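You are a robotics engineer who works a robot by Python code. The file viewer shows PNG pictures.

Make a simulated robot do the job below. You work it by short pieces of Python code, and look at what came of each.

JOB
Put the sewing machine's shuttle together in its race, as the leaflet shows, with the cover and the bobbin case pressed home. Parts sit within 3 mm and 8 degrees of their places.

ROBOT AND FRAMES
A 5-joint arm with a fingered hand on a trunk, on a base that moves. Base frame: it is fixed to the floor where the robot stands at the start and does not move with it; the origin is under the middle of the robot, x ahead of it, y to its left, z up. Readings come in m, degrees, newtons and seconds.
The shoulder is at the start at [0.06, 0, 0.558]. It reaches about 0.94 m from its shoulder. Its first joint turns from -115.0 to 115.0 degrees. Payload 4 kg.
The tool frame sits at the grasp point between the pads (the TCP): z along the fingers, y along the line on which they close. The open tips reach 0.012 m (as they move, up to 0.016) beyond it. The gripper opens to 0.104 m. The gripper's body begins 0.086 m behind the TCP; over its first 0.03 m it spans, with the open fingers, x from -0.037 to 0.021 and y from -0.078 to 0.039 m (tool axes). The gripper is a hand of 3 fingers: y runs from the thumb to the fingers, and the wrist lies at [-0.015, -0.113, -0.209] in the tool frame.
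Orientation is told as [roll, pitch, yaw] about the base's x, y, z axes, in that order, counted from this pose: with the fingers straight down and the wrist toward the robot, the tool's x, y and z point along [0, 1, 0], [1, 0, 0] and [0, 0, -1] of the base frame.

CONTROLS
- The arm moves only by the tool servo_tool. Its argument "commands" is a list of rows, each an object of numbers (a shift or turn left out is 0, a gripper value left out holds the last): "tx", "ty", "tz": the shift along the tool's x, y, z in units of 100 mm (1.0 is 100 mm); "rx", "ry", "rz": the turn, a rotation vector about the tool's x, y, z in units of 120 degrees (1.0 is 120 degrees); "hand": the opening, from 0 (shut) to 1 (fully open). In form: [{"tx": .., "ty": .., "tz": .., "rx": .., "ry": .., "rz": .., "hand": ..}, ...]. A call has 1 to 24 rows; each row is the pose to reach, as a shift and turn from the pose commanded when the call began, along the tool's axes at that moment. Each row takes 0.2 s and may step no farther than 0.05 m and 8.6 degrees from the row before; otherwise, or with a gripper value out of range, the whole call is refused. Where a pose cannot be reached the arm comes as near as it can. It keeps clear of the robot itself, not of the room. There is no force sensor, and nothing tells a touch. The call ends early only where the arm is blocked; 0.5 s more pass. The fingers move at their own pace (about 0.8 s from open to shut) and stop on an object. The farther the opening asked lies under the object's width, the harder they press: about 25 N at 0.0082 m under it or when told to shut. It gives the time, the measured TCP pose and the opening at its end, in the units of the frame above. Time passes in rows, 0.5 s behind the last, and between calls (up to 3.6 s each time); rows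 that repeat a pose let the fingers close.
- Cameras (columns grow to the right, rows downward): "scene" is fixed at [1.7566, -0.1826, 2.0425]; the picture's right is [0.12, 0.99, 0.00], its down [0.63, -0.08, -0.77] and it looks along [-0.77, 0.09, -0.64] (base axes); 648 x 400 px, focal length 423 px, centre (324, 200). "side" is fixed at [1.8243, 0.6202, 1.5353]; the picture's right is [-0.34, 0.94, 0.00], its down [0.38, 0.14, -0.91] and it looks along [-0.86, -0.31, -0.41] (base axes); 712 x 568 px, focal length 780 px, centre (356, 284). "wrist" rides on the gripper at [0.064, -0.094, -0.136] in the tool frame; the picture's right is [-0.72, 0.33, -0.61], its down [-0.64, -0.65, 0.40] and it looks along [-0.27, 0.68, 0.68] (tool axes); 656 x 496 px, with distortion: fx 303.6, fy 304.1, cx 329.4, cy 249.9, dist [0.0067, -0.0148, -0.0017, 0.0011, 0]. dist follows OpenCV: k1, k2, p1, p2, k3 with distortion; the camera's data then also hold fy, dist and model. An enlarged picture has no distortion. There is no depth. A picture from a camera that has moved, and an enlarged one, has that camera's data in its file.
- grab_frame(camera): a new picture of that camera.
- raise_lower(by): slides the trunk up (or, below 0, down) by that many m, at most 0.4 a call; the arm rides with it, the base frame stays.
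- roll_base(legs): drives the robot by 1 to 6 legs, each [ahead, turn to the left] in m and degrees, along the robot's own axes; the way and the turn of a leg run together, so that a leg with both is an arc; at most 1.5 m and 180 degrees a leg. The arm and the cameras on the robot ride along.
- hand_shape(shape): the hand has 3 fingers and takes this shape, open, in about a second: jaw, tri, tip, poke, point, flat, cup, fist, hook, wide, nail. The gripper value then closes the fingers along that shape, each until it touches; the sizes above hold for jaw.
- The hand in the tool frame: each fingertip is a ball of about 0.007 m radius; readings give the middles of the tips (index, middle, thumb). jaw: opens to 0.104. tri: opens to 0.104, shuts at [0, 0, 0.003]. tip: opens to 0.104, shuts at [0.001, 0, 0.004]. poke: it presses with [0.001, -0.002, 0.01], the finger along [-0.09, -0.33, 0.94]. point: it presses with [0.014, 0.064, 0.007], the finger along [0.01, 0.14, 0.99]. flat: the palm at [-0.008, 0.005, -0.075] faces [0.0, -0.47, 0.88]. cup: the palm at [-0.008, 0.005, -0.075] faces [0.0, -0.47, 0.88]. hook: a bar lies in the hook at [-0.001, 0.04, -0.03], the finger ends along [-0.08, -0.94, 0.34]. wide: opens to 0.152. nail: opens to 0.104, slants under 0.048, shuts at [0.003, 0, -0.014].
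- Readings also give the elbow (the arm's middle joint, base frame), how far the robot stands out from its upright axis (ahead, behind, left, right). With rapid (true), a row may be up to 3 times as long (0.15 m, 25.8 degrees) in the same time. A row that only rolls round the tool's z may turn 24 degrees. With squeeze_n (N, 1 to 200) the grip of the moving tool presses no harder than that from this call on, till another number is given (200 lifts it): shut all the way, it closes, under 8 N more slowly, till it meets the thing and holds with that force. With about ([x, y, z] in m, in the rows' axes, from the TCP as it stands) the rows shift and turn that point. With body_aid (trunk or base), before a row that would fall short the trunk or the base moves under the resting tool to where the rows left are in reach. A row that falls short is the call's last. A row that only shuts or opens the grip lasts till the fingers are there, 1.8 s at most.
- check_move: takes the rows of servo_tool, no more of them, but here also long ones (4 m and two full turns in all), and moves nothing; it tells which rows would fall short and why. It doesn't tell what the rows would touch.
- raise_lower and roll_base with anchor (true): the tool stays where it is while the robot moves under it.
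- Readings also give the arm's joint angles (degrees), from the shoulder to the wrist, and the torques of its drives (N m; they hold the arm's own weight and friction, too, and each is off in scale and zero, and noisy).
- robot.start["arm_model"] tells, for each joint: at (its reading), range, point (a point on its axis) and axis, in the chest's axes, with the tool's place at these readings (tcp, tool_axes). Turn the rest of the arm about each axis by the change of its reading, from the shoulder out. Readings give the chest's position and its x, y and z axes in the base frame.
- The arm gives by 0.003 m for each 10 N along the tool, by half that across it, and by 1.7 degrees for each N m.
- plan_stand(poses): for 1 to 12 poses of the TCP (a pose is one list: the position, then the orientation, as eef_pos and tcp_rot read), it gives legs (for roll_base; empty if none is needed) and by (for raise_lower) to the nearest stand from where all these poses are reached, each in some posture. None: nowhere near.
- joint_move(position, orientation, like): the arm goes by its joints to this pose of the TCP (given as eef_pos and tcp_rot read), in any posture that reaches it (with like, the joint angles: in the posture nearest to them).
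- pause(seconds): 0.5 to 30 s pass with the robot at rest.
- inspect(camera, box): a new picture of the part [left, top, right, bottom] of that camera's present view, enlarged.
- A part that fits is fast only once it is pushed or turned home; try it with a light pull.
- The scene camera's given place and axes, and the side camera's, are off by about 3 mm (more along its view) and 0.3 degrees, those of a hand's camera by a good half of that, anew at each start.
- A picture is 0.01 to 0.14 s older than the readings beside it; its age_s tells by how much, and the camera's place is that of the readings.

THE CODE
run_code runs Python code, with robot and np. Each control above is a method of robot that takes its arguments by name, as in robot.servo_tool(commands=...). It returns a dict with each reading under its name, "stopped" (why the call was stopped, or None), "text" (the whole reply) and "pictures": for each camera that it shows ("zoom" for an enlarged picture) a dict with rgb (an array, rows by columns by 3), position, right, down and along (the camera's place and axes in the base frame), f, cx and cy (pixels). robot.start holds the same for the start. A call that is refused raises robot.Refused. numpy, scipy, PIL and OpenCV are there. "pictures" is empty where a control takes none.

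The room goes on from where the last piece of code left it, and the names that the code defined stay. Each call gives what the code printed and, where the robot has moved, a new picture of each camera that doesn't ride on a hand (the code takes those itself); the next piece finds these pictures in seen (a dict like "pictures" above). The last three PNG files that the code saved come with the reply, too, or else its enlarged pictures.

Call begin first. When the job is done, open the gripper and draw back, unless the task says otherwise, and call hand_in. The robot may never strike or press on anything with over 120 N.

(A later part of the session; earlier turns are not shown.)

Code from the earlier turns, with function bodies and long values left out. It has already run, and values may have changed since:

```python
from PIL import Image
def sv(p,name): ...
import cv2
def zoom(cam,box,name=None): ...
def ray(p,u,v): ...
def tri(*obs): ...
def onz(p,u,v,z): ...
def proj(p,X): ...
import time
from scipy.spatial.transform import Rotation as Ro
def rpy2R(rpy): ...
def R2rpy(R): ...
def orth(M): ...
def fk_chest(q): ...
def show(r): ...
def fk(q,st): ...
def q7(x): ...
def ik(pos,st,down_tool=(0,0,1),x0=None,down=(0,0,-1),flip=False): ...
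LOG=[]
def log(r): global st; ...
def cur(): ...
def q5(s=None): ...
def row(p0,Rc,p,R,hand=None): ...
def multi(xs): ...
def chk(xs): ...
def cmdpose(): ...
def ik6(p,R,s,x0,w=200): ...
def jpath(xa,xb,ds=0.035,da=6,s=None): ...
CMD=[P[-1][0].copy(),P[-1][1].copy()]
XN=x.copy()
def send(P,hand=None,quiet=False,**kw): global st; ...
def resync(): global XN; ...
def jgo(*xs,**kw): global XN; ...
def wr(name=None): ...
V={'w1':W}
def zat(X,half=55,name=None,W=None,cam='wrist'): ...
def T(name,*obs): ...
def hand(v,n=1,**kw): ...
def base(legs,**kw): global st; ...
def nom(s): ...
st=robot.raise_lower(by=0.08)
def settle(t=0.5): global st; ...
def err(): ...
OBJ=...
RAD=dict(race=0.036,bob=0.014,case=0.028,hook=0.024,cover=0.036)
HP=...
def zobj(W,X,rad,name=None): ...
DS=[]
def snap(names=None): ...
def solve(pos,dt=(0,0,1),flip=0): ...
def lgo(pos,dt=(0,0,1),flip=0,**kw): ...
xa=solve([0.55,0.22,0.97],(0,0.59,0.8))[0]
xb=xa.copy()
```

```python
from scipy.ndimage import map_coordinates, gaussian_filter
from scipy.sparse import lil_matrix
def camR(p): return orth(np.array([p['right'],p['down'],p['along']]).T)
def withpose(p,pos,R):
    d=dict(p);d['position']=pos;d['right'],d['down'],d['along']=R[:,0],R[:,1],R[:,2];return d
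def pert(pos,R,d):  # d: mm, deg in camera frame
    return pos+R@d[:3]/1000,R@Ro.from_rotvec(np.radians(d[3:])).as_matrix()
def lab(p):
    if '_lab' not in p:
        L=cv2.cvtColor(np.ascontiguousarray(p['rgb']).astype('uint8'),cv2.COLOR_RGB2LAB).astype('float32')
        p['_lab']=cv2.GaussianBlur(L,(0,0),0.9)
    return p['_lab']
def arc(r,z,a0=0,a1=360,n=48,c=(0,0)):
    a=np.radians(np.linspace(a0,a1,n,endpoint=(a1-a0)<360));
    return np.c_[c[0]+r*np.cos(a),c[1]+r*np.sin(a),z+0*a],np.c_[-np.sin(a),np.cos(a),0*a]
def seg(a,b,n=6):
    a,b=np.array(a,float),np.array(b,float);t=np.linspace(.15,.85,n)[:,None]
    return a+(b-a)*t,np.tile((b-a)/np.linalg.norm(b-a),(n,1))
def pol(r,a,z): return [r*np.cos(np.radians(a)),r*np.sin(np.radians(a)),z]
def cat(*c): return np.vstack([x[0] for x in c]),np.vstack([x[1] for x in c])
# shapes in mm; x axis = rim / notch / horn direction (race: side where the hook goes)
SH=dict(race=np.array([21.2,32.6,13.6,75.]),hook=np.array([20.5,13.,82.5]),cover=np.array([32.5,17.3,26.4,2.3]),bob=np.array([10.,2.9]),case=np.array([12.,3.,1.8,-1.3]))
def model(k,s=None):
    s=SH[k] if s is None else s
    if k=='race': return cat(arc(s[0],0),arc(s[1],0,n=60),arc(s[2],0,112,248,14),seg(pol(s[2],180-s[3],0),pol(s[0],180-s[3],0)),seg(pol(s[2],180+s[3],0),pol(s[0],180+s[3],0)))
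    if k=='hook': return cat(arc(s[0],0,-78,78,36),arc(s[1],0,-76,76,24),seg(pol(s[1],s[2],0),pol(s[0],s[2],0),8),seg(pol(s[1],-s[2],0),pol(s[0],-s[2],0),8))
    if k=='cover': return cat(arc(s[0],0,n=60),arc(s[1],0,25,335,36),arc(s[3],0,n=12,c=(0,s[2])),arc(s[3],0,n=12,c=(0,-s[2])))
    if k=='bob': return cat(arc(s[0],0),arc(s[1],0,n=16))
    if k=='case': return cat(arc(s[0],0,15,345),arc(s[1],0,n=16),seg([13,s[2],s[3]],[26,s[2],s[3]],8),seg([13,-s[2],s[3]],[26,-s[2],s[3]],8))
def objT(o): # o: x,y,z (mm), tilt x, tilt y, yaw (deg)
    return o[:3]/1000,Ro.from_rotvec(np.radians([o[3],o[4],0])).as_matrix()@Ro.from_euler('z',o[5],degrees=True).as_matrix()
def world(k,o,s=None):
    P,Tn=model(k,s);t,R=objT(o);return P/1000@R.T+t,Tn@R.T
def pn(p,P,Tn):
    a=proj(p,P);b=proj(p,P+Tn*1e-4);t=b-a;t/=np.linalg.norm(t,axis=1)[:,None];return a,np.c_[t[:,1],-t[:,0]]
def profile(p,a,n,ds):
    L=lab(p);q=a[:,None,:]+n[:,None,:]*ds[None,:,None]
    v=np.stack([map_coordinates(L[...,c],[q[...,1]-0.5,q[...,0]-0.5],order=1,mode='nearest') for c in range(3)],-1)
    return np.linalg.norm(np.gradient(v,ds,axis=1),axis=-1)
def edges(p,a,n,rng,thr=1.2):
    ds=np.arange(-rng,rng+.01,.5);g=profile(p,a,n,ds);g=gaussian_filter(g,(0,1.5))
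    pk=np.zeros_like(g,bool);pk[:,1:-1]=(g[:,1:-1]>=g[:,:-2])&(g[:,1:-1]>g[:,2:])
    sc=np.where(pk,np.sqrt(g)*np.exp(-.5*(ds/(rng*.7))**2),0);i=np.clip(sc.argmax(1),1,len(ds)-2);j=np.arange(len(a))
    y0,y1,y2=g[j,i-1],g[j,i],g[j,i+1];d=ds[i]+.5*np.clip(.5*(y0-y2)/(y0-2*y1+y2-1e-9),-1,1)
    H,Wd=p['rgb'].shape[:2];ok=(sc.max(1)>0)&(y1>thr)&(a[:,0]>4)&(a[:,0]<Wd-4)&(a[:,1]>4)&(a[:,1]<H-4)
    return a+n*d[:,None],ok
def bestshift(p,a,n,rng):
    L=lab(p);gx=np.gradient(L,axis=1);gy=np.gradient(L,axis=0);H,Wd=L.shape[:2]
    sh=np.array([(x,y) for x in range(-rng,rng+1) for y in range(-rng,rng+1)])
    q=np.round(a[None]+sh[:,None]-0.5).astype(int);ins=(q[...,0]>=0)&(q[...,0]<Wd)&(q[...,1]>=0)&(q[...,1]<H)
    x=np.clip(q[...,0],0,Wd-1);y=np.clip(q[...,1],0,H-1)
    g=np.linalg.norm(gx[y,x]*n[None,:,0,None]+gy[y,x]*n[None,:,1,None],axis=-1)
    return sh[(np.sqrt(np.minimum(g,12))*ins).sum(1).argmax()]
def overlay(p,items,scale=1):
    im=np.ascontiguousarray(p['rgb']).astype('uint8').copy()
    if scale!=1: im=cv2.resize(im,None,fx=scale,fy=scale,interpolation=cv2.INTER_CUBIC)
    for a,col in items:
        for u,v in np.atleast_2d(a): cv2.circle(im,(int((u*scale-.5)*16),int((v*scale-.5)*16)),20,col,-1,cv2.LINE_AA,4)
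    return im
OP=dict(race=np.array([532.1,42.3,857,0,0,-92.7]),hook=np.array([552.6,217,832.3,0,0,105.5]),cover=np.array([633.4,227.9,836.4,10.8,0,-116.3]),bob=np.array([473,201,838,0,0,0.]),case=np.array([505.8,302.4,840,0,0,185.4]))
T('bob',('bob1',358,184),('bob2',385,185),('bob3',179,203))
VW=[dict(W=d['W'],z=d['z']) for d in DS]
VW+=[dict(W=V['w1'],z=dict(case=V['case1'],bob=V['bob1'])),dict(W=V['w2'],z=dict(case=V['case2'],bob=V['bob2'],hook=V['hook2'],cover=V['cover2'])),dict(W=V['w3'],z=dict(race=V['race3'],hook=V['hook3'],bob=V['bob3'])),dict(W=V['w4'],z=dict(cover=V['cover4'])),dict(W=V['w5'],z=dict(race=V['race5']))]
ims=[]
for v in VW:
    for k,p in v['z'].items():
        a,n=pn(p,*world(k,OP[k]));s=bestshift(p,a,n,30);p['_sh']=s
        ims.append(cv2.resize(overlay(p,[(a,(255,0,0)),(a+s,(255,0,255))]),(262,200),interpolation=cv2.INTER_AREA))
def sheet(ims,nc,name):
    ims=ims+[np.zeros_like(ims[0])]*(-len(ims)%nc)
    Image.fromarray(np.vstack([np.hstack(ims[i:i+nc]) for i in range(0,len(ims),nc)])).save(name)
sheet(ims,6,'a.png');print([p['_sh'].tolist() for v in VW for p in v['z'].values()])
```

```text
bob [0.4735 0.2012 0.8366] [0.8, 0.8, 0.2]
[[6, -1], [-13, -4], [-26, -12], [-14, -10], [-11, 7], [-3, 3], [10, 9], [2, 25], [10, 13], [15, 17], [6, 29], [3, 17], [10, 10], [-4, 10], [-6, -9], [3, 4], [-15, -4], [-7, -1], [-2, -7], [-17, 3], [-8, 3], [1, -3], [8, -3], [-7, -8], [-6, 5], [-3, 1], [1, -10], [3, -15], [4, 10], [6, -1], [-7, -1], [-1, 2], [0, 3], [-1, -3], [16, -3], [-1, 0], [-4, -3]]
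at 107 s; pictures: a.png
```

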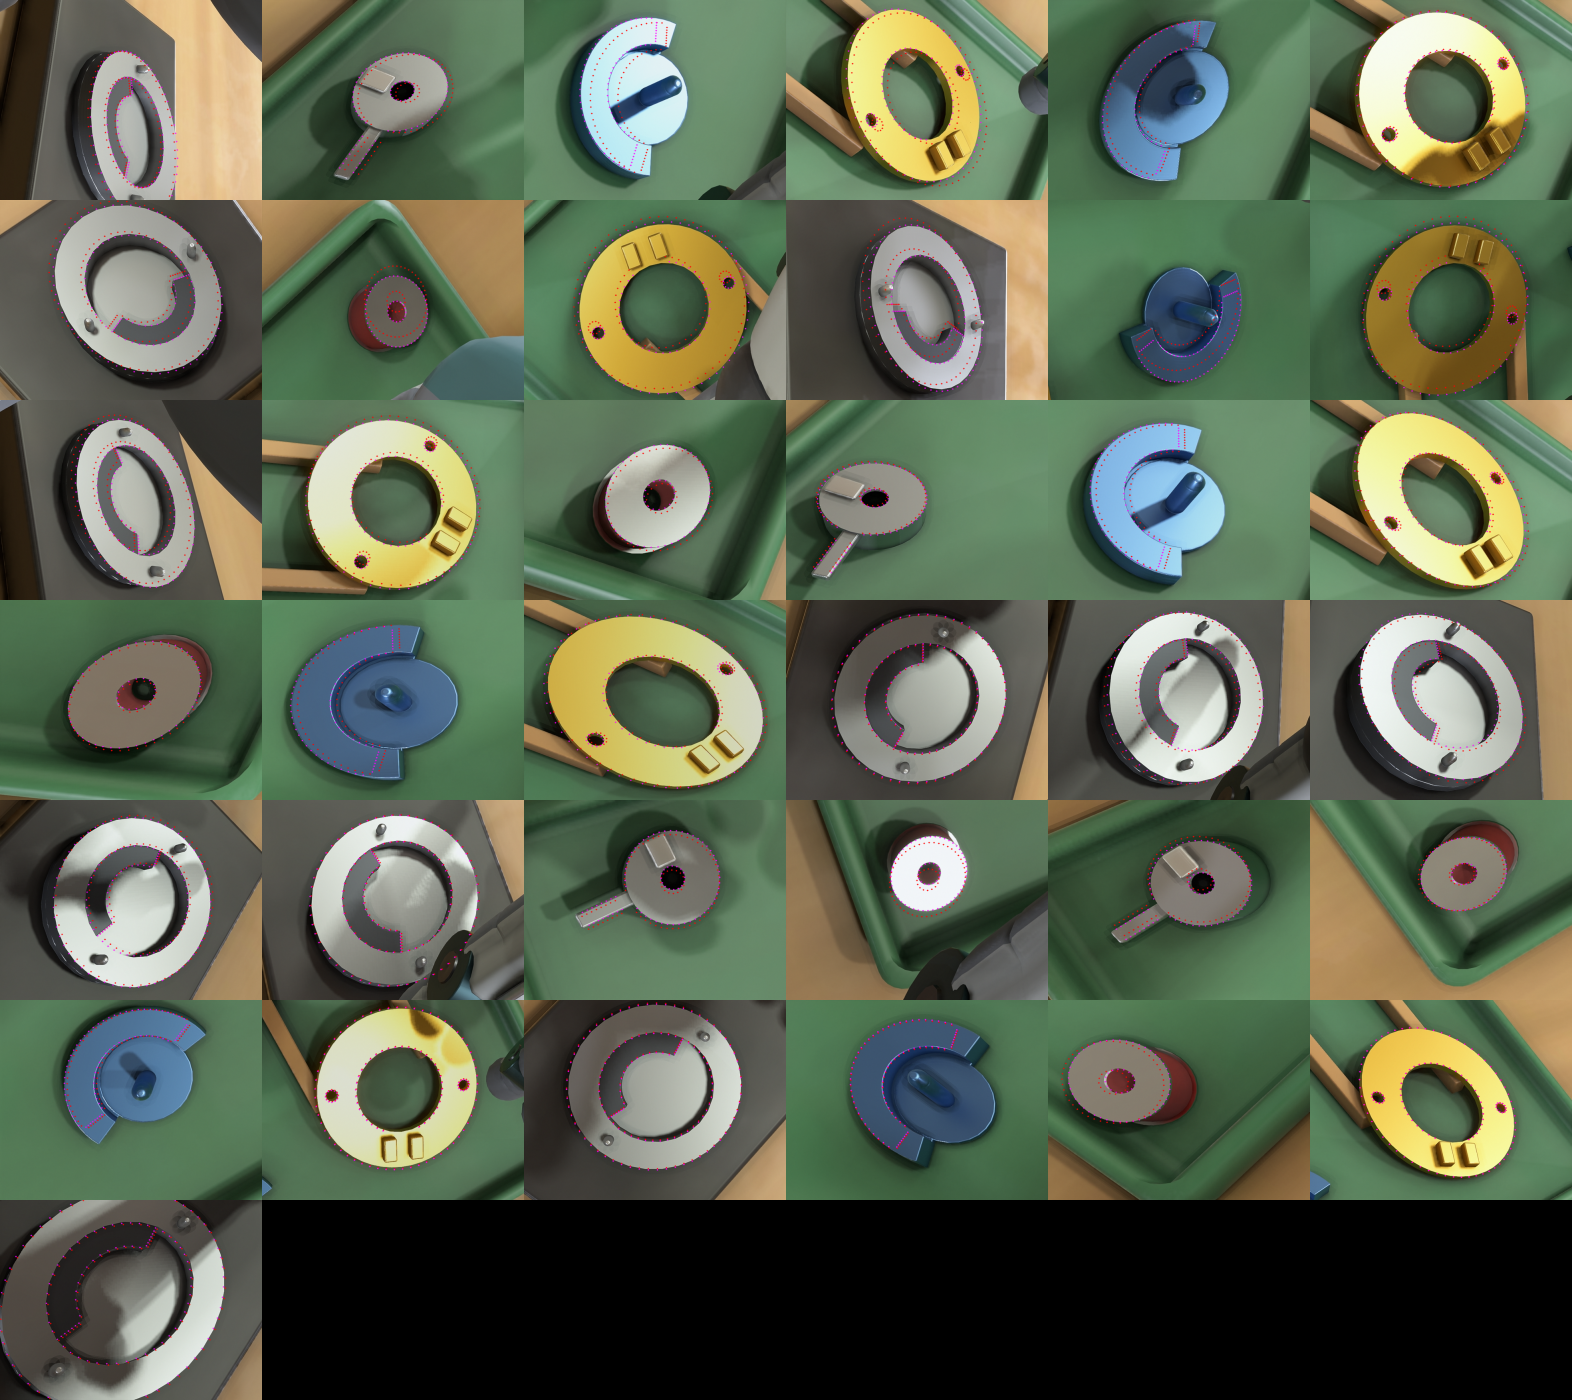

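```python
SH['hook'][2]=97
CR0=orth(np.mean([d['pose'][1].T@camR(d['W']) for d in DS],0));CP0=np.mean([d['pose'][1].T@(d['W']['position']-d['pose'][0]) for d in DS],0);print(CP0,CR0.T)
def fused(d):
    p,R=d['pose'];W=d['W']
    return (W['position']+p+R@CP0)/2,orth(camR(W)+R@CR0)
for i,v in enumerate(VW):
    v['p0'],v['R0']=fused(DS[i]) if i<12 else (v['W']['position'],camR(v['W']));v['d']=np.zeros(6)
HE=np.zeros(6);KS=list(OP)
FREE=dict(race=[0,1,2,5],hook=[0,1,2,5],cover=[0,1,2,3,4,5],bob=[0,1,2],case=[0,1,2,5])
def vcam(v,he=None,d=None):
    return pert(*pert(v['p0'],v['R0'],HE if he is None else he),v['d'] if d is None else d)
def pack(): return np.concatenate([HE]+[OP[k][FREE[k]] for k in KS]+[SH[k] for k in KS]+[v['d'] for v in VW])
def unpack(x):
    global HE
    HE=x[:6].copy();i=6
    for k in KS: OP[k][FREE[k]]=x[i:i+len(FREE[k])];i+=len(FREE[k])
    for k in KS: SH[k]=x[i:i+len(SH[k])].copy();i+=len(SH[k])
    for v in VW: v['d']=x[i:i+6].copy();i+=6
def detect(rng,shift=0):
    E=[]
    for v in VW:
        for k,p in v['z'].items():
            lab(p);q=withpose(p,*vcam(v));a,n=pn(q,*world(k,OP[k]))
            if shift:a=a+bestshift(p,a,n,shift)
            e,ok=edges(p,a,n,rng);E.append((v,k,p,e,n,ok))
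    return E
def resid(x,E):
    unpack(x);Wp={k:world(k,OP[k])[0] for k in KS};r=[]
    for v,k,p,e,n,ok in E:
        z=((proj(withpose(p,*vcam(v)),Wp[k])-e)*n).sum(1)[ok]/1.0
        r.append(np.sign(z)*np.sqrt(np.log1p(z*z))*0.5)
    r+=[HE/np.array([2,2,2,.2,.2,.2])]+[v['d']/np.array([.5,.5,.5,.06,.06,.06]) for v in VW]
    return np.concatenate(r)
def gn(fun,x,it=6,eps=1e-3):
    lam=1e-3;r=fun(x)
    for _ in range(it):
        J=np.stack([(fun(x+eps*np.eye(len(x))[i])-r)/eps for i in range(len(x))],1);A=J.T@J
        for t in range(8):
            dx=-np.linalg.solve(A+lam*np.diag(np.diag(A))*1e-3+1e-9*np.eye(len(x)),J.T@r);r2=fun(x+dx)
            if r2@r2<r@r: x=x+dx;r=r2;lam/=3;break
            lam*=10
    fun(x);return x,A
def irls(E,it=4,sc=1.0):
    x=pack()
    for _ in range(it):
        def raw(x):
            unpack(x);Wp={k:world(k,OP[k])[0] for k in KS}
            return np.concatenate([((proj(withpose(p,*vcam(v)),Wp[k])-e)*n).sum(1)[ok] for v,k,p,e,n,ok in E])
        z=raw(x);w=0.5/np.sqrt(1+(z/sc)**2) if _ else 0.5/np.sqrt(1+(z/8)**2)
        f=lambda x:np.concatenate([raw(x)*w,HE/np.array([2,2,2,.2,.2,.2])]+[v['d']/np.array([.5,.5,.5,.06,.06,.06]) for v in VW])
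        x,A=gn(f,x,1)
    z=raw(x);print('med',np.median(np.abs(z)),(np.abs(z)<1.5).mean());return A
t0=time.time()
irls(detect(8,32),4,2);irls(detect(6),3,1.5);A=irls(detect(4),3,1);print(time.time()-t0)
print('HE',HE,np.sqrt(np.diag(np.linalg.inv(A)))[:10])
for k in KS:print(k,OP[k],SH[k])
print(np.array([v['d'] for v in VW]).round(2))
```

```text
[ 0.0638 -0.0944 -0.1354] [[-0.7188  0.3262 -0.6139]
 [-0.6411 -0.6525  0.404 ]
 [-0.2687  0.684   0.6782]]
med 0.2925785610955438 0.928495197438634
med 0.266063212068227 0.9464428457234213
med 0.25140827852861136 0.9574525020069574
14.951895475387573
HE [-0.6642 -0.631  -0.2403  0.0727 -0.0021 -0.0414] [0.2988 0.2443 0.4676 0.0463 0.0369 0.0576 0.2316 0.2516 0.473  0.1323]
race [532.2407  43.5768 859.1261   0.       0.     -92.8006] [21.2938 31.9516 13.6849 74.1746]
hook [552.7298 218.9804 831.392    0.       0.     105.5792] [20.8884 13.3448 97.4001]
cover [ 634.1344  229.8678  835.2861   12.0372   -0.5373 -116.722 ] [32.0135 17.0805 26.5216  2.2263]
bob [473.5933 202.4973 836.4545   0.       0.       0.    ] [10.094   3.0713]
case [505.8096 303.492  838.7682   0.       0.     184.9378] [11.8975  3.0453  1.9275 -1.8031]
[[ 0.14  0.57  0.19 -0.    0.02 -0.  ]
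 [-0.27 -0.35  0.27  0.02 -0.01 -0.  ]
 [-0.15 -0.38 -0.13  0.02  0.01  0.01]
 [-0.21 -0.   -0.08 -0.02  0.01  0.  ]
 [-0.06 -0.41  0.09  0.01 -0.    0.01]
 [ 0.17 -0.1  -0.46 -0.03 -0.02  0.01]
 [ 0.15  0.05 -0.64  0.04 -0.01 -0.05]
 [-0.07  0.43 -1.16 -0.04 -0.02 -0.01]
 [-0.49  0.42 -0.06 -0.03 -0.03  0.01]
 [ 0.32  0.34  0.3  -0.02  0.02 -0.01]
 [ 0.73 -0.58  0.21  0.03  0.04  0.01]
 [ 0.14  0.31 -0.38 -0.02  0.01 -0.01]
 [-0.14  0.73  1.41 -0.02  0.   -0.01]
 [ 0.15 -1.03  0.22  0.05 -0.01  0.03]
 [-0.54 -0.15  0.18  0.02 -0.01 -0.  ]
 [-0.   -0.01 -0.32  0.01 -0.    0.01]
 [ 0.09  0.12  0.35 -0.    0.01 -0.01]]
at 107 s; pictures: none, as the robot has not moved
```

```python
def cp(i,k): v=VW[i];return withpose(v['z'][k],*vcam(v))
def loc(k,X,o=None):
    t,R=objT(OP[k] if o is None else o);return R.T@(X-t)*1000
def glob(k,L,o=None):
    t,R=objT(OP[k] if o is None else o);return np.asarray(L,float)/1000@R.T+t
def T2(k,name,*obs):
    x,e=tri(*[(cp(i,k),u,v) for i,u,v in obs]);print(name,x,loc(k,x).round(2),e);return x
T2('hook','stud tip',(13,352,235),(14,319,187),(3,415,296))
T2('hook','bottom corner',(14,509,115),(3,178,335))
T2('hook','bottom corner2',(14,357,420),(3,440,177))
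T2('race','pinA',(14,455,93),(16,469,49),(3,262,221))
T2('race','pinB',(14,211,357),(16,148,427),(3,490,307))
T2('race','drv top',(14,376,140),(3,302,279))
T2('race','drv top2',(14,255,266),(3,413,321))
T2('cover','lug1',(13,309,407),(15,335,408),(3,460,103));T2('cover','lug2',(13,403,397),(15,424,410),(3,371,83))
def zscan(k,r,zs,a0=0,a1=360):
    out=[]
    for z in zs:
        s=[]
        for i,v in enumerate(VW):
            if k not in v['z']:continue
            p=cp(i,k);P,Tn=arc(r,z,a0,a1,90);t,R=objT(OP[k]);a,n=pn(p,P/1000@R.T+t,Tn@R.T)
            s.append(np.sqrt(profile(v['z'][k],a,n,np.array([-.5,0,.5]))[:,1]).mean())
        out.append(np.mean(s))
    out=np.array(out);pk=[(round(zs[i],2),round(out[i],2)) for i in range(1,len(zs)-1) if out[i]>out[i-1] and out[i]>out[i+1]];print(k,r,[(float(a),float(b)) for a,b in pk])
zs=np.arange(-16,-1,.1)
zscan('hook',20.9,zs,-90,90);zscan('hook',13.35,zs,110,250);zscan('race',21.3,zs,-90,90);zscan('race',32,zs);zscan('cover',32,zs);zscan('cover',17.1,zs);zscan('bob',10.1,zs);zscan('case',11.9,zs)
```

```text
stud tip [0.5528 0.219  0.8438] [ 0.03 -0.08 12.37] [0.2, 0.4, 0.4]
bottom corner [0.5733 0.222  0.8253] [ -2.6  -20.6   -6.11] [0.0, 0.0]
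bottom corner2 [0.5338 0.2107 0.8258] [-2.88 20.42 -5.61] [0.3, 0.3]
pinA [0.5589 0.0424 0.8648] [-0.1  26.65  5.68] [0.0, 0.1, 0.1]
pinB [0.5058 0.0448 0.8643] [  0.07 -26.5    5.22] [0.0, 0.0, 0.0]
drv top [0.5456 0.0466 0.8588] [-3.65 13.24 -0.32] [0.0, 0.0]
drv top2 [0.5194 0.0482 0.8584] [ -3.96 -13.03  -0.73] [0.1, 0.1]
lug1 [0.6147 0.208  0.8348] [27.91 -7.69  4.3 ] [0.3, 0.3, 0.5]
lug2 [0.6286 0.2014 0.8336] [27.71  7.72  4.38] [0.2, 0.1, 0.1]
hook 20.9 [(-13.1, 1.2599999904632568), (-12.4, 1.2200000286102295), (-11.6, 1.1799999475479126), (-10.3, 1.2300000190734863), (-8.6, 1.409999966621399), (-8.0, 1.4199999570846558), (-6.5, 1.6200000047683716), (-6.0, 1.6699999570846558), (-5.0, 1.5399999618530273)]
hook 13.35 [(-15.8, 0.8799999952316284), (-8.4, 1.9500000476837158), (-6.1, 2.0199999809265137), (-3.2, 1.5800000429153442), (-2.5, 1.7699999809265137), (-1.9, 1.600000023841858)]
race 21.3 [(-10.3, 2.119999885559082), (-9.1, 2.240000009536743), (-6.9, 2.75), (-4.9, 2.059999942779541)]
race 32 [(-13.8, 1.1699999570846558), (-13.5, 1.1699999570846558), (-10.7, 1.6799999475479126), (-9.4, 1.3700000047683716), (-7.2, 1.7000000476837158), (-6.6, 1.559999942779541)]
cover 32 [(-15.7, 1.1699999570846558), (-14.4, 1.2200000286102295), (-13.9, 1.2300000190734863), (-12.8, 1.2899999618530273), (-12.4, 1.2899999618530273), (-12.0, 1.2799999713897705), (-11.6, 1.2799999713897705), (-11.0, 1.309999942779541), (-10.6, 1.309999942779541), (-10.3, 1.309999942779541), (-8.7, 1.350000023841858), (-6.6, 1.4600000381469727), (-3.4, 2.359999895095825)]
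cover 17.1 [(-15.2, 1.059999942779541), (-15.0, 1.059999942779541), (-11.2, 1.340000033378601), (-10.9, 1.3300000429153442), (-10.3, 1.3300000429153442), (-9.3, 1.3600000143051147), (-9.1, 1.3600000143051147), (-7.0, 1.3799999952316284), (-3.5, 2.759999990463257)]
bob 10.1 [(-15.6, 1.0299999713897705), (-11.2, 2.049999952316284), (-10.5, 2.2100000381469727), (-8.7, 1.4900000095367432), (-7.0, 1.2899999618530273), (-6.5, 1.2899999618530273), (-6.3, 1.2899999618530273), (-4.6, 1.2400000095367432)]
case 11.9 [(-13.7, 1.7799999713897705), (-12.4, 1.649999976158142), (-12.2, 1.649999976158142), (-7.5, 1.3200000524520874), (-7.0, 1.309999942779541), (-6.3, 1.2699999809265137), (-5.9, 1.2899999618530273), (-5.2, 1.2999999523162842)]
at 107 s; pictures: none, as the robot has not moved
```

```python
def yawof(R): return np.degrees(np.arctan2(R[1,1],R[0,1]))
def fake(x,y,h,z=None):
    d=dict(st);d['chest position']=[x,y,z or st['chest position'][2]];d['chest axes']=Ro.from_euler('z',h,degrees=True).as_matrix().T;d['robot x, y, heading']=[x,y,h];return d
for th in (6,-6):
  dtt=np.array([np.sin(np.radians(th)),0,np.cos(np.radians(th))])
  for s in (st,fake(0.027,0.244,20),fake(0.027,0.244,-20)):
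    for fl in (1,-1):
        x1,R1,e1=ik(np.array([.5527,.219,.843]),s,dtt,flip=fl)
        if e1>0.1:continue
        x2,R2,e2=ik(np.array([.5322,.0436,.87]),s,dtt)
        print(th,s['robot x, y, heading'],fl,x1.round(1),x2.round(1),round(e2,2),np.degrees(Ro.from_matrix(R2@R1.T).as_rotvec()))
```

```text
6 [0.0299, 0.2424, -0.6] 1 [  1.3  48.3  79.8  89.3 170.1] [ 24.5  19.1 127.   -3.5  -9.9] 0.0 [  0.      -0.     156.7439]
6 [0.027, 0.244, 20] 1 [ 24.5  49.   78.5  89.9 170.1] [ 47.2  20.4 124.7  -2.6  -9.9] 0.0 [  0.       0.     157.2505]
6 [0.027, 0.244, -20] 1 [-20.5  48.7  79.1  89.6 170.1] [  2.9  18.5 128.   -3.8  -9.9] 0.0 [ -0.       0.     156.5836]
-6 [0.0299, 0.2424, -0.6] -1 [  -0.2   49.2   78.7   89.5 -170.1] [ 26.   19.  127.9  -4.3   9.9] 0.0 [  0.      0.    153.835]
-6 [0.027, 0.244, 20] -1 [  23.    49.9   77.3   90.2 -170.1] [ 48.6  20.4 125.6  -3.4   9.9] 0.0 [ -0.       0.     154.3887]
-6 [0.027, 0.244, -20] -1 [ -22.    49.6   78.    89.8 -170.1] [  4.3  18.4 128.9  -4.7   9.9] 0.0 [  0.       0.     153.6667]
at 107 s; pictures: none, as the robot has not moved
```

```python
lgo([0.52,0.15,1.0],(0,0.3,1))
base([[0,22]]);resync()
th=6;DT=np.array([np.sin(np.radians(th)),0,np.cos(np.radians(th))])
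xa=solve([0.52,0.24,1.0],(0,0.59,0.8))[0];xa[4]=0
xb=xa.copy();xb[4]=165
xc=solve([0.5527,0.219,0.93],DT,1)[0];print(xa,xc)
P=multi([xb,xc]);print([p.round(3).tolist() for p,R in P])
jgo(xa);jgo(xb)
print(robot.check_move(commands=[row(*CMD,p,R) for p,R in P[1:]])['text'])
```

```text
{'stopped': None, 'time': 108.3, 'eef_pos': [0.5192, 0.1492, 0.9979], 'tcp_rot': [-0.1, 16.6, -13.9], 'opening': 0.0982, 'joint angles': [13.5, 5.3, 0.0, 115.0, 0.0, 39.4, -0.2], 'robot x, y, heading': [0.0299, 0.2424, -0.6], 'chest position': [0.0263, 0.2441, 1.0441]}
{'stopped': None, 'time': 109.9, 'eef_pos': [0.5185, 0.3435, 0.9981], 'tcp_rot': [0.1, 16.8, 8.1], 'opening': 0.0982, 'joint angles': [13.3, 5.4, 0.0, 114.9, 0.0, 39.4, 0.1], 'robot x, y, heading': [0.0284, 0.2402, 21.5], 'chest position': [0.0263, 0.2442, 1.0441]}
[[0.9302, 0.367, -0.0001], [-0.367, 0.9302, 0.0], [0.0001, 0.0, 1.0]] ['stands out: [0.56, 0.286, 0.326, 0.326]']
resync [0.5187 0.3441 1.0038] [ 0.0229 16.6708  8.1496] [ 13.3796   5.1168 114.4045  40.1425   0.0128] 0.056431910249563046
[26.9366 17.1997 98.767  63.4352  0.    ] [ 26.1949  42.0156  75.686   99.7023 170.0909]
[[0.591, 0.213, 1.001], [0.585, 0.214, 0.983], [0.578, 0.215, 0.966], [0.57, 0.216, 0.952], [0.562, 0.218, 0.94], [0.553, 0.219, 0.93]]
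{'stopped': None, 'time': 111.7, 'eef_pos': [0.5197, 0.2386, 1.0011], 'tcp_rot': [0.0, 36.4, -5.4], 'opening': 0.0982, 'joint angles': [26.8, 17.0, 0.0, 98.9, 0.0, 63.6, 0.0], 'robot x, y, heading': [0.0284, 0.2402, 21.5], 'chest position': [0.0262, 0.2442, 1.0442]}
{'stopped': None, 'time': 116.4, 'eef_pos': [0.5899, 0.2123, 1.0019], 'tcp_rot': [0.2, 37.7, -170.6], 'opening': 0.0982, 'joint angles': [26.8, 16.9, 0.0, 98.9, 0.0, 63.5, 165.4], 'robot x, y, heading': [0.0284, 0.2402, 21.5], 'chest position': [0.0264, 0.2441, 1.0441]}
every row is in reach
fingertips at the last pose, as now bent (base frame): [[0.494, 0.216, 0.928], [0.556, 0.222, 0.978], [0.611, 0.222, 0.928]]
at 116 s; pictures: scene, side
```

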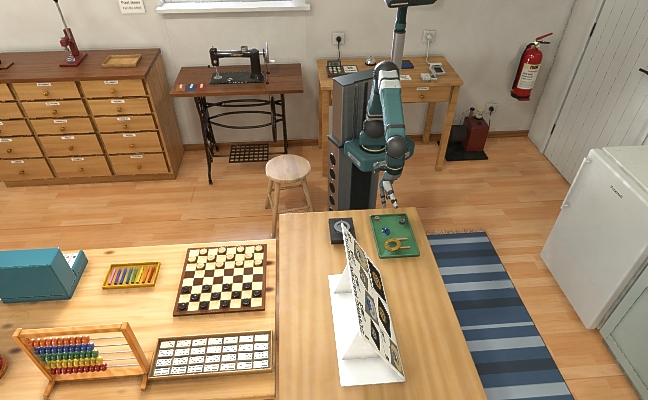

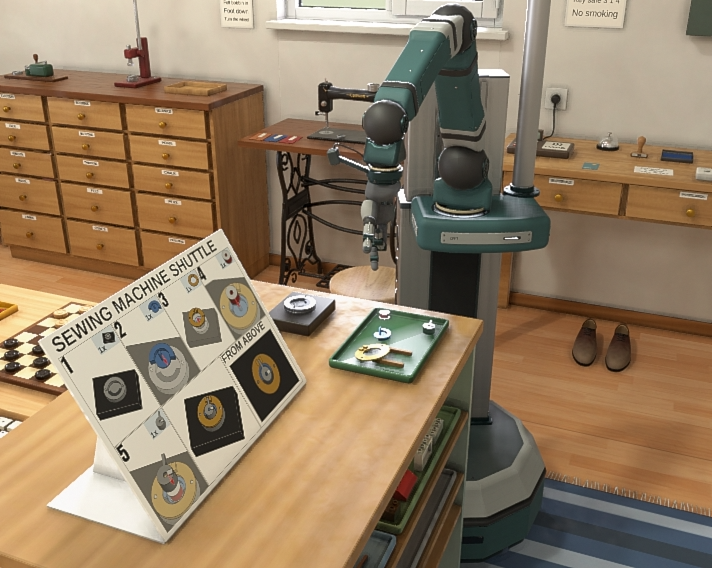

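```python
jgo(xc)
for v in (0.2,0.12,0.07,0.05,0.03,0.07,0.05,0.03,0.14):
    hand(v,2);print(v,st['opening'],st['fingertips'])
def look(box=None,name=None):
    settle(0.5);W=wr();d=dict(W=W,pose=cur(),st=st);p0,R0_=fused(d)
    d['cam']=pert(p0,R0_,HE);Rt=R0_@CR0.T;d['tool']=(p0-Rt@CP0,Rt);d['Wc']=withpose(W,*d['cam'])
    if box is not None:
        z=zoom('wrist',box,name);lab(z);d['z']=withpose(z,*d['cam'])
    return d
def balls(p,d,r=0.0068,idx=(0,2)):
    t,R=d['tool'];out=[]
    for i in idx:
        c=t+R@np.array(d['st']['fingertips'][i]);w=c-p['position'];w/=np.linalg.norm(w);e1=np.cross(w,[0.1,0.2,1]);e1/=np.linalg.norm(e1);e2=np.cross(w,e1)
        a=np.linspace(0,6.28,30)[:,None];out.append(proj(p,c+r*(np.cos(a)*e1+np.sin(a)*e2)))
    return np.vstack(out)
BOX=[256,273,366,356]
d=look(BOX);Image.fromarray(overlay(d['z'],[(balls(d['z'],d),(255,0,0))])).save('a.png');sv(d['W'],'b.png')
print(d['tool'][0],R2rpy(d['tool'][1]),CMD[0])
zat(d['tool'][0],30,'c.png',cam='side')
```

```text
{'stopped': None, 'time': 117.8, 'eef_pos': [0.553, 0.2185, 0.9294], 'tcp_rot': [-5.8, 0.1, -176.9], 'opening': 0.0982, 'joint angles': [26.1, 41.9, 0.0, 75.8, 0.0, 99.6, 170.3], 'robot x, y, heading': [0.0284, 0.2402, 21.5], 'chest position': [0.026, 0.2441, 1.0442]}
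0.2 0.0192 [[-0.0005, 0.0162, 0.0045], [-0.0085, -0.0038, -0.0475], [-0.0001, -0.0183, 0.0029]]
0.12 0.0116 [[0.0011, 0.0115, 0.0039], [-0.0085, -0.0038, -0.0475], [0.0002, -0.0117, 0.0025]]
0.07 0.0089 [[0.0009, 0.0098, 0.0038], [-0.0085, -0.0038, -0.0475], [0.0, -0.0116, 0.0022]]
0.05 0.0041 [[0.0009, 0.0096, 0.0039], [-0.0085, -0.0038, -0.0475], [0.0, -0.0106, 0.003]]
0.03 0.0026 [[0.0009, 0.0096, 0.0039], [-0.0085, -0.0038, -0.0475], [-0.0005, -0.0094, 0.0031]]
0.07 0.0062 [[0.0004, 0.0108, 0.0036], [-0.0085, -0.0038, -0.0475], [0.0, -0.0113, 0.0032]]
0.05 0.0045 [[0.0008, 0.0102, 0.004], [-0.0085, -0.0038, -0.0475], [0.0004, -0.0101, 0.0034]]
0.03 0.0031 [[0.0013, 0.0092, 0.0046], [-0.0085, -0.0038, -0.0475], [0.0004, -0.0101, 0.0034]]
0.14 0.0123 [[-0.0006, 0.0124, 0.005], [-0.0085, -0.0038, -0.0475], [-0.0001, -0.0151, 0.0036]]
[0.5529 0.2189 0.9293] [  -5.8261    0.1687 -176.9082] [0.5528 0.2183 0.93  ]
at 127 s; pictures: scene, side, a.png, b.png, c.png
```

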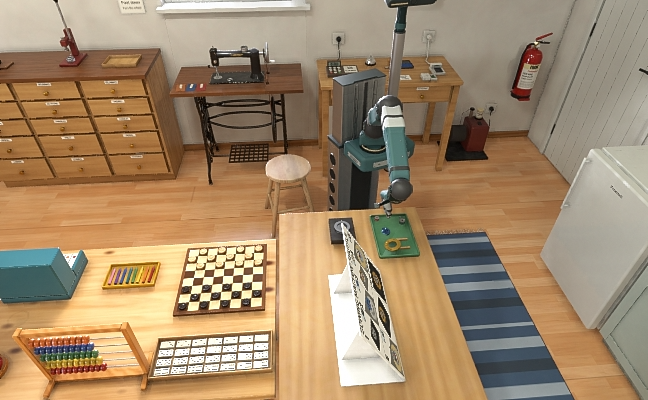

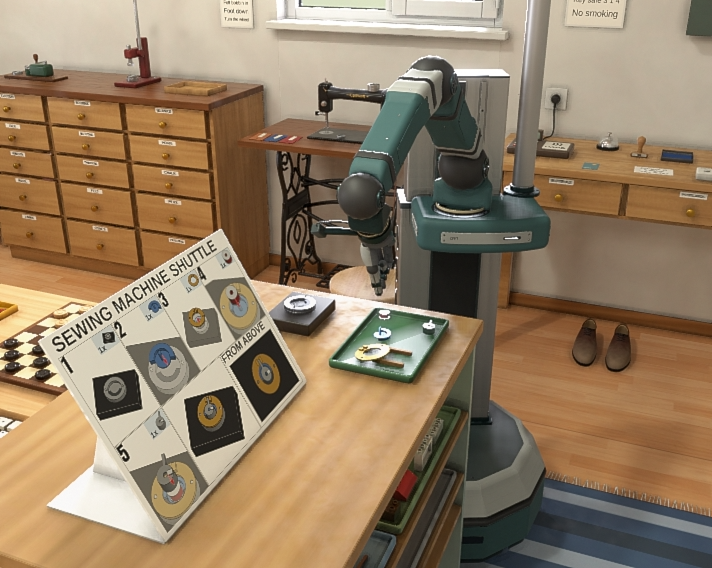

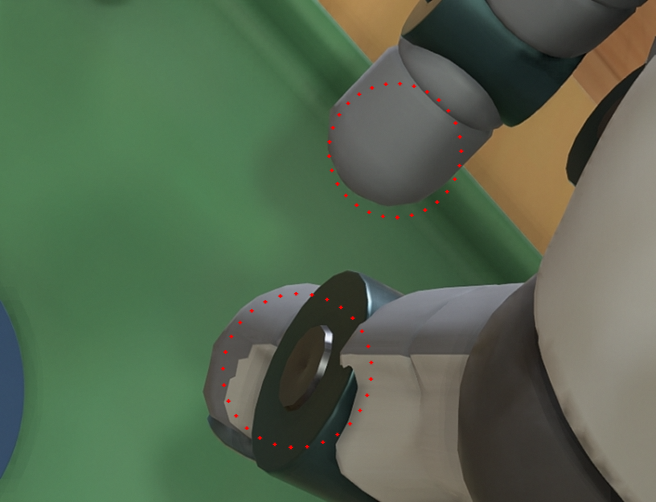

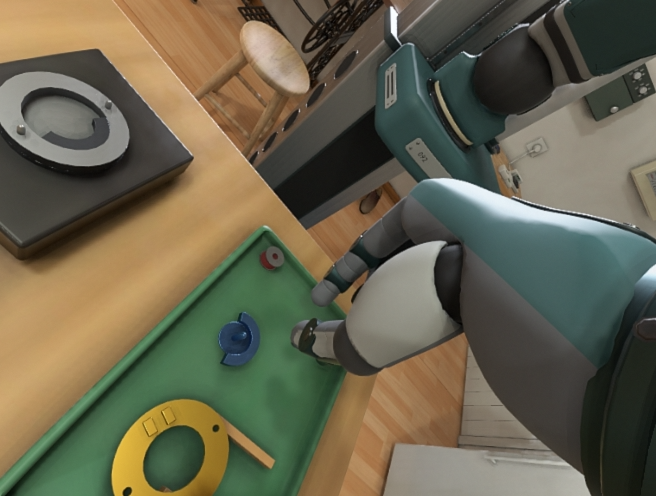

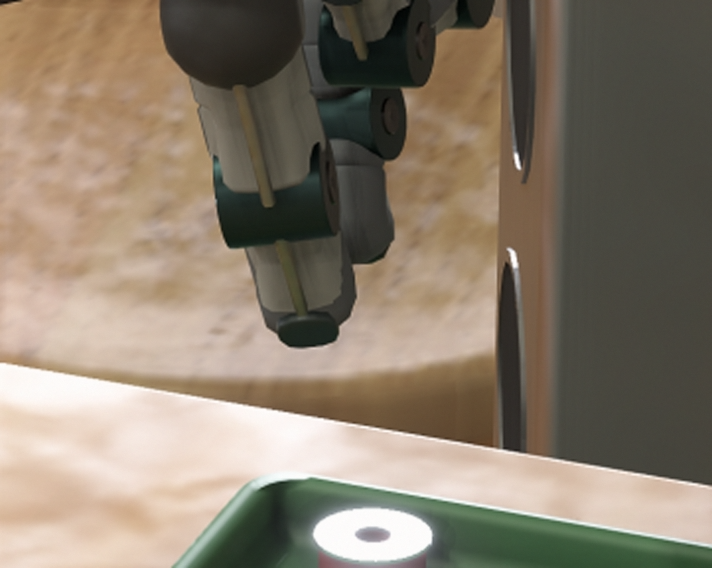

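```python
ims=[]
for i in (3,14,5,0):
    p=cp(i,'hook');it=[]
    for r,z,a0,a1,col in [(13.35,-3.6,100,260,(255,0,0)),(13.35,-4.6,100,260,(255,255,0)),(2.5,9.4,0,360,(255,0,255)),(2.5,-4.1,0,360,(0,255,0))]:
        it.append((proj(p,glob('hook',arc(r,z,a0,a1,16)[0])),col))
    ims.append(cv2.resize(overlay(p,it),(656,500)))
sheet(ims,2,'a.png')
```

```text
at 127 s; pictures: a.png
```

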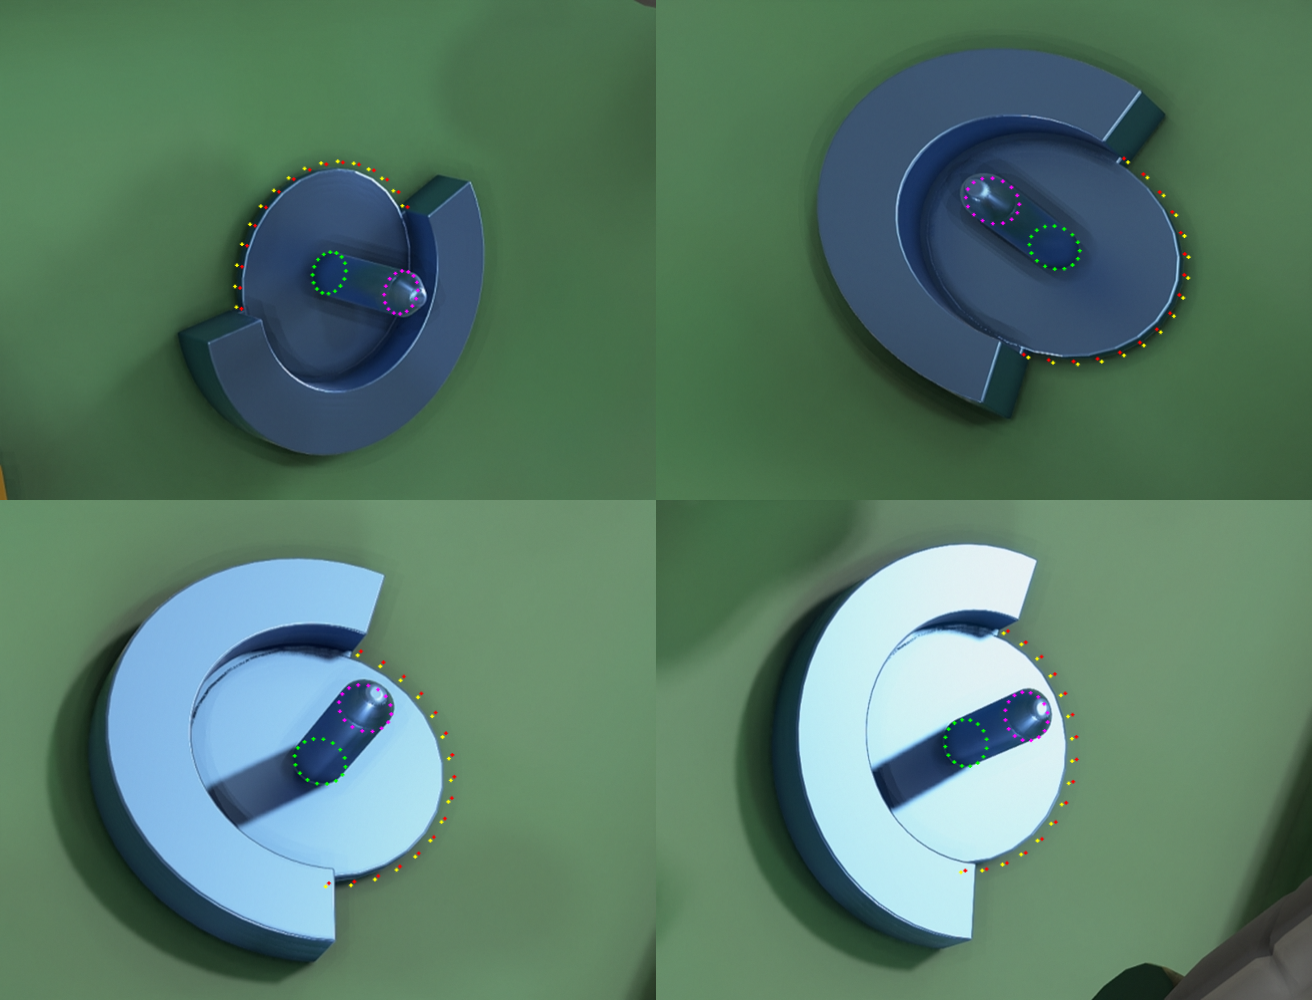

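```python
_model=model
def model(k,s=None):
    s=SH[k] if s is None else s
    if k=='hook': return cat(arc(s[0],0,-93,93,44),arc(s[1],0,-90,90,28),seg(pol(s[1],s[2],0),pol(s[0],s[2],0),8),seg(pol(s[1],-s[2],0),pol(s[0],-s[2],0),8),arc(s[3],s[4],112,248,24))
    return _model(k,s)
SH['hook']=np.r_[SH['hook'][:3],12.3,-4.2]
irls(detect(5),3,1.2);irls(detect(3),3,1);print(HE,OP['hook'],SH['hook'],OP['race'],SH['race'])
def maskok(p,a,mask):
    if mask is None:return np.ones(len(a),bool)
    return mask(p,a)
def fitgen(p,fun,x0,sig,mask=None,shift=25,rngs=(6,4,3)):
    # fun(x)->(camera dict, points, tangents)
    x=np.array(x0,float);x0=x.copy();sig=np.array(sig,float)
    for it,rg in enumerate(rngs):
        q,P,Tn=fun(x);a,n=pn(q,P,Tn);m=maskok(q,a,mask)
        if it==0 and shift:a=a+bestshift(p,a[m],n[m],shift)
        e,ok=edges(p,a,n,rg);ok&=maskok(q,a,mask)
        def raw(x):
            q,P,_=fun(x);return ((proj(q,P)-e)*n).sum(1)[ok]
        for j in range(4):
            z=raw(x);w=0.7/np.sqrt(1+(z/(10 if (it==0 and j==0) else 1.5 if it==0 else 0.8))**2)
            x,A=gn(lambda x:np.r_[raw(x)*w,(x-x0)/sig],x,1)
    z=raw(x);return x,dict(n=int(ok.sum()),inl=int((np.abs(z)<1).sum()),med=round(float(np.median(np.abs(z))),2),sd=np.sqrt(np.diag(np.linalg.inv(A))).round(2),e=e[ok][np.abs(z)<1],bad=e[ok][np.abs(z)>=1])
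def locate(d,k,z=None,mask=None,**kw):
    z=z or d['z'];lab(z);P,Tn=world(k,OP[k]);c0=d['cam']
    x,I=fitgen(z,lambda x:(withpose(z,*pert(*c0,x)),P,Tn),np.zeros(6),[1,1,1,.06,.06,.06],mask,**kw)
    d['cam']=pert(*c0,x);hp,hR=pert(np.zeros(3),np.eye(3),HE)
    Rc=d['cam'][1]@hR.T;pc=d['cam'][0]-Rc@hp;Rt=Rc@CR0.T;d['tool']=(pc-Rt@CP0,Rt)
    d['Wc']=withpose(d['W'],*d['cam'])
    if 'z' in d:d['z']=withpose(d['z'],*d['cam'])
    I['x']=x;return I
def brief(I): return {k:v for k,v in I.items() if k not in('e','bad')}
def lookat(k,rad=None,o=None):
    d=look();o=OP[k] if o is None else o;z=zobj(d['Wc'],o[:3]/1000,rad or RAD[k]);lab(z);d['z']=withpose(z,*d['cam']);return d
def line(pos,dt,flip=0,step=0.01,**kw):
    # straight Cartesian move of the commanded pose
    global XN
    pos=np.array(pos,float);a=CMD[0].copy();d0=CMD[1].T@np.array([0,0,-1.]);dt=np.array(dt,float);dt/=np.linalg.norm(dt)
    n=max(1,int(np.ceil(np.linalg.norm(pos-a)/step)),int(np.ceil(np.degrees(np.arccos(np.clip(d0@dt,-1,1)))/3)));P=[];x=XN
    for i in range(1,n+1):
        p=a+(pos-a)*i/n;x,R,e=ik(p,st,d0+(dt-d0)*i/n,x0=x);assert e<0.3,(e,x);P.append((p,R))
    ok=send(P,**{'quiet':True,**kw})
    if ok:XN=x
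    return ok
GP=np.array([0.0004,0,0.0035])
def gpw(d,g=None): return d['tool'][0]+d['tool'][1]@(GP if g is None else g)
tg=np.array([552.73,218.98,862])/1000
line(tg-CMD[1]@GP,DT)
for i in range(3):
    d=lookat('hook');r0=gpw(d);I=locate(d,'hook');e=tg-gpw(d);print('err',(e*1000).round(2),'by readings',((tg-r0)*1000).round(2),brief(I))
    if i<2:line(CMD[0]+e,DT)
Image.fromarray(overlay(d['z'],[(I['e'],(0,255,0)),(I['bad'],(255,0,0)),(balls(d['z'],d),(255,255,0))])).save('a.png')
```

```text
med 0.26404637910755485 0.9527381845461366
med 0.24725186795622467 0.9721441349348326
[-0.633  -0.632  -0.2159  0.0721 -0.012  -0.0396] [552.7263 219.0546 831.3101   0.       0.     105.5635] [20.8777 13.3087 97.6282 12.4673 -4.4594] [532.2487  43.5934 859.152    0.       0.     -92.7895] [21.2895 31.9457 13.6723 74.1472]
err [ 1.21  2.43 -0.64] by readings [ 0.87  0.48 -1.48] {'n': 12, 'inl': 7, 'med': 0.8, 'sd': array([0.25, 0.36, 0.93, 0.06, 0.06, 0.06]), 'x': array([-1.6232, -1.2677,  0.188 ,  0.0172, -0.0194,  0.0082])}
err [-2.46 -0.26  0.87] by readings [-2.58 -2.16 -0.04] {'n': 10, 'inl': 6, 'med': 0.6, 'sd': array([0.23, 0.34, 0.97, 0.06, 0.06, 0.06]), 'x': array([-1.7116, -1.0917,  0.1075,  0.0146, -0.0213,  0.0076])}
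err [ 0.37 -4.4  -1.7 ] by readings [ 1.65 -2.09 -1.33] {'n': 11, 'inl': 7, 'med': 0.71, 'sd': array([0.27, 0.4 , 0.94, 0.06, 0.06, 0.06]), 'x': array([ 1.2   ,  2.2285, -0.4421, -0.0294,  0.0132, -0.0085])}
at 132 s; pictures: scene, side, a.png
```

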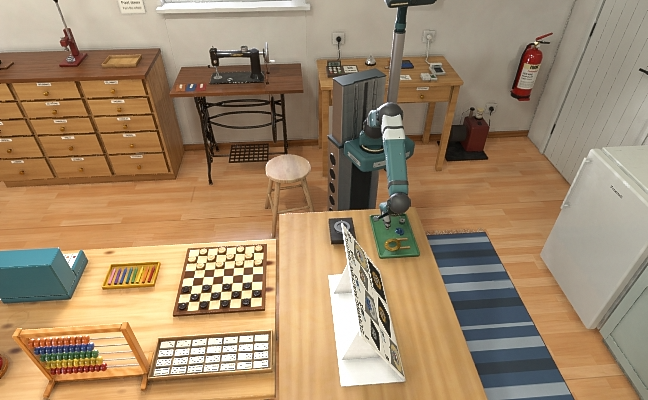

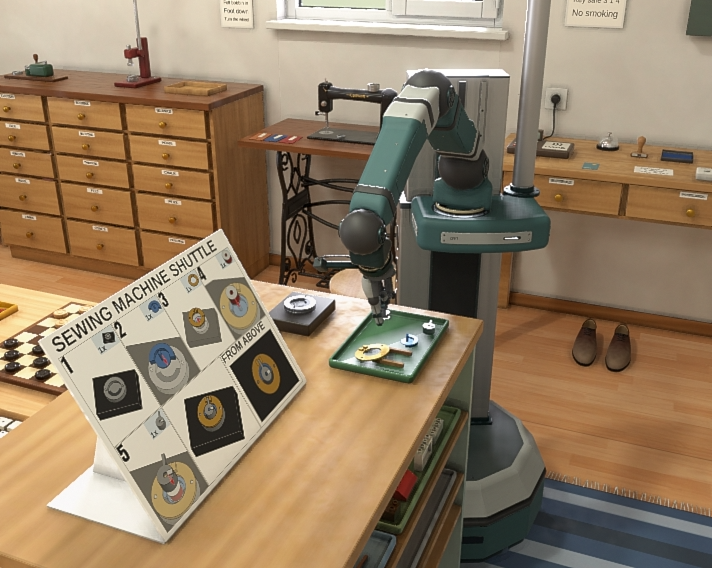

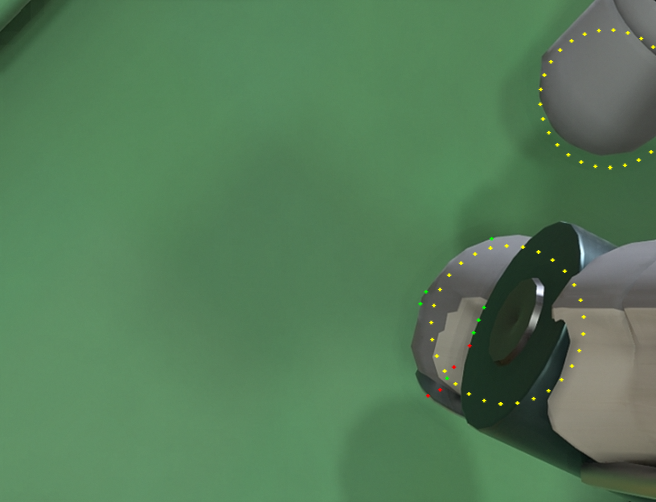

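```python
for r in LOG[-9:]:
    print(r['time'],r['stopped'],r['eef_pos'],r['tcp_rot'],r['joint angles'],r['chest position'],r['opening'],r['joint torques'])
print(LOG[-6]['text'])
print(CMD[0],R2rpy(CMD[1]),XN)
zoom('side',[345,290,455,385],'a.png');zoom('scene',[365,200,425,262],'b.png');sv(d['W'],'c.png')
```

```text
125.4 None [0.5534, 0.2185, 0.9292] [-5.8, 0.2, -176.8] [26.1, 41.8, 0.0, 75.9, 0.0, 99.5, 170.3] [0.0263, 0.2441, 1.0441] 0.0031 [0.09, -18.19, -0.07, -6.14, 0.04, 0.65, 0.07]
126.4 None [0.5534, 0.2185, 0.9292] [-5.8, 0.2, -176.8] [26.1, 41.8, 0.0, 75.9, 0.0, 99.5, 170.3] [0.0263, 0.2441, 1.0441] 0.0123 [0.03, -18.21, -0.07, -6.16, 0.02, 0.65, 0.07]
126.9 None [0.5534, 0.2185, 0.9292] [-5.8, 0.2, -176.8] [26.1, 41.8, 0.0, 75.9, 0.0, 99.5, 170.3] [0.0263, 0.2441, 1.0441] 0.0123 [0.0, -18.18, -0.02, -6.15, 0.03, 0.65, 0.07]
128.7 None [0.5513, 0.2192, 0.8668] [-5.9, 0.0, -177.0] [26.1, 46.8, 0.0, 78.1, 0.0, 92.4, 170.3] [0.0264, 0.2441, 1.0442] 0.0121 [0.05, -19.06, -0.08, -5.55, 0.04, 0.58, 0.08]
129.2 None [0.5513, 0.2192, 0.8672] [-5.8, 0.3, -176.8] [26.1, 46.7, 0.0, 78.2, 0.0, 92.3, 170.3] [0.0263, 0.2441, 1.0441] 0.0121 [-0.02, -19.13, -0.04, -5.82, 0.04, 0.64, 0.06]
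129.9 None [0.5554, 0.2212, 0.8659] [-5.9, 0.2, -176.6] [25.8, 47.0, 0.0, 77.7, 0.0, 92.5, 170.2] [0.0262, 0.2441, 1.0442] 0.0121 [0.31, -19.17, -0.1, -5.52, 0.03, 0.63, 0.05]
130.4 None [0.5553, 0.2212, 0.8658] [-5.9, 0.2, -176.6] [25.8, 47.0, 0.0, 77.7, 0.0, 92.5, 170.2] [0.0263, 0.2441, 1.0441] 0.0121 [0.06, -18.8, -0.09, -5.81, 0.02, 0.65, 0.07]
131.0 None [0.551, 0.2207, 0.8669] [-6.0, 0.2, -176.7] [25.9, 46.5, 0.0, 78.5, 0.0, 92.2, 170.1] [0.0262, 0.2441, 1.0442] 0.0121 [0.05, -18.67, -0.12, -5.74, 0.02, 0.73, 0.07]
131.5 None [0.5512, 0.2208, 0.8669] [-6.0, 0.2, -176.7] [25.9, 46.5, 0.0, 78.5, 0.0, 92.2, 170.1] [0.0263, 0.2441, 1.0441] 0.0121 [0.03, -18.45, -0.14, -5.88, 0.01, 0.65, 0.08]
time: 128.7
eef_pos: [0.5513, 0.2192, 0.8668]
tcp_rot: [-5.9, 0.0, -177.0]
opening: 0.0121
shape: tip
fingertips: [[-0.0006, 0.0124, 0.005], [-0.0085, -0.0038, -0.0475], [-0.0001, -0.0151, 0.0036]]
joint angles: [26.1, 46.8, 0.0, 78.1, 0.0, 92.4, 170.3]
joint torques: [0.05, -19.06, -0.08, -5.55, 0.04, 0.58, 0.08]
elbow: [0.3551, 0.2426, 1.2426]
joints allow a turn about the tool's z of: [0.0, 0.0]
trunk travel left (down, up): [-0.551, 0.439]
robot x, y, heading: [0.0284, 0.2402, 21.5]
stands out: [0.651, 0.286, 0.326, 0.346]
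chest position: [0.0264, 0.2441, 1.0442]
chest axes: [[0.9306, 0.366, -0.0001], [-0.366, 0.9306, 0.0001], [0.0002, 0.0, 1.0]]
[0.5515 0.2212 0.8657] [  -6.       -0.     -176.4934] [ 25.8615  46.8917  78.2453  92.2668 170.091 ]
at 132 s; pictures: a.png, b.png, c.png
```

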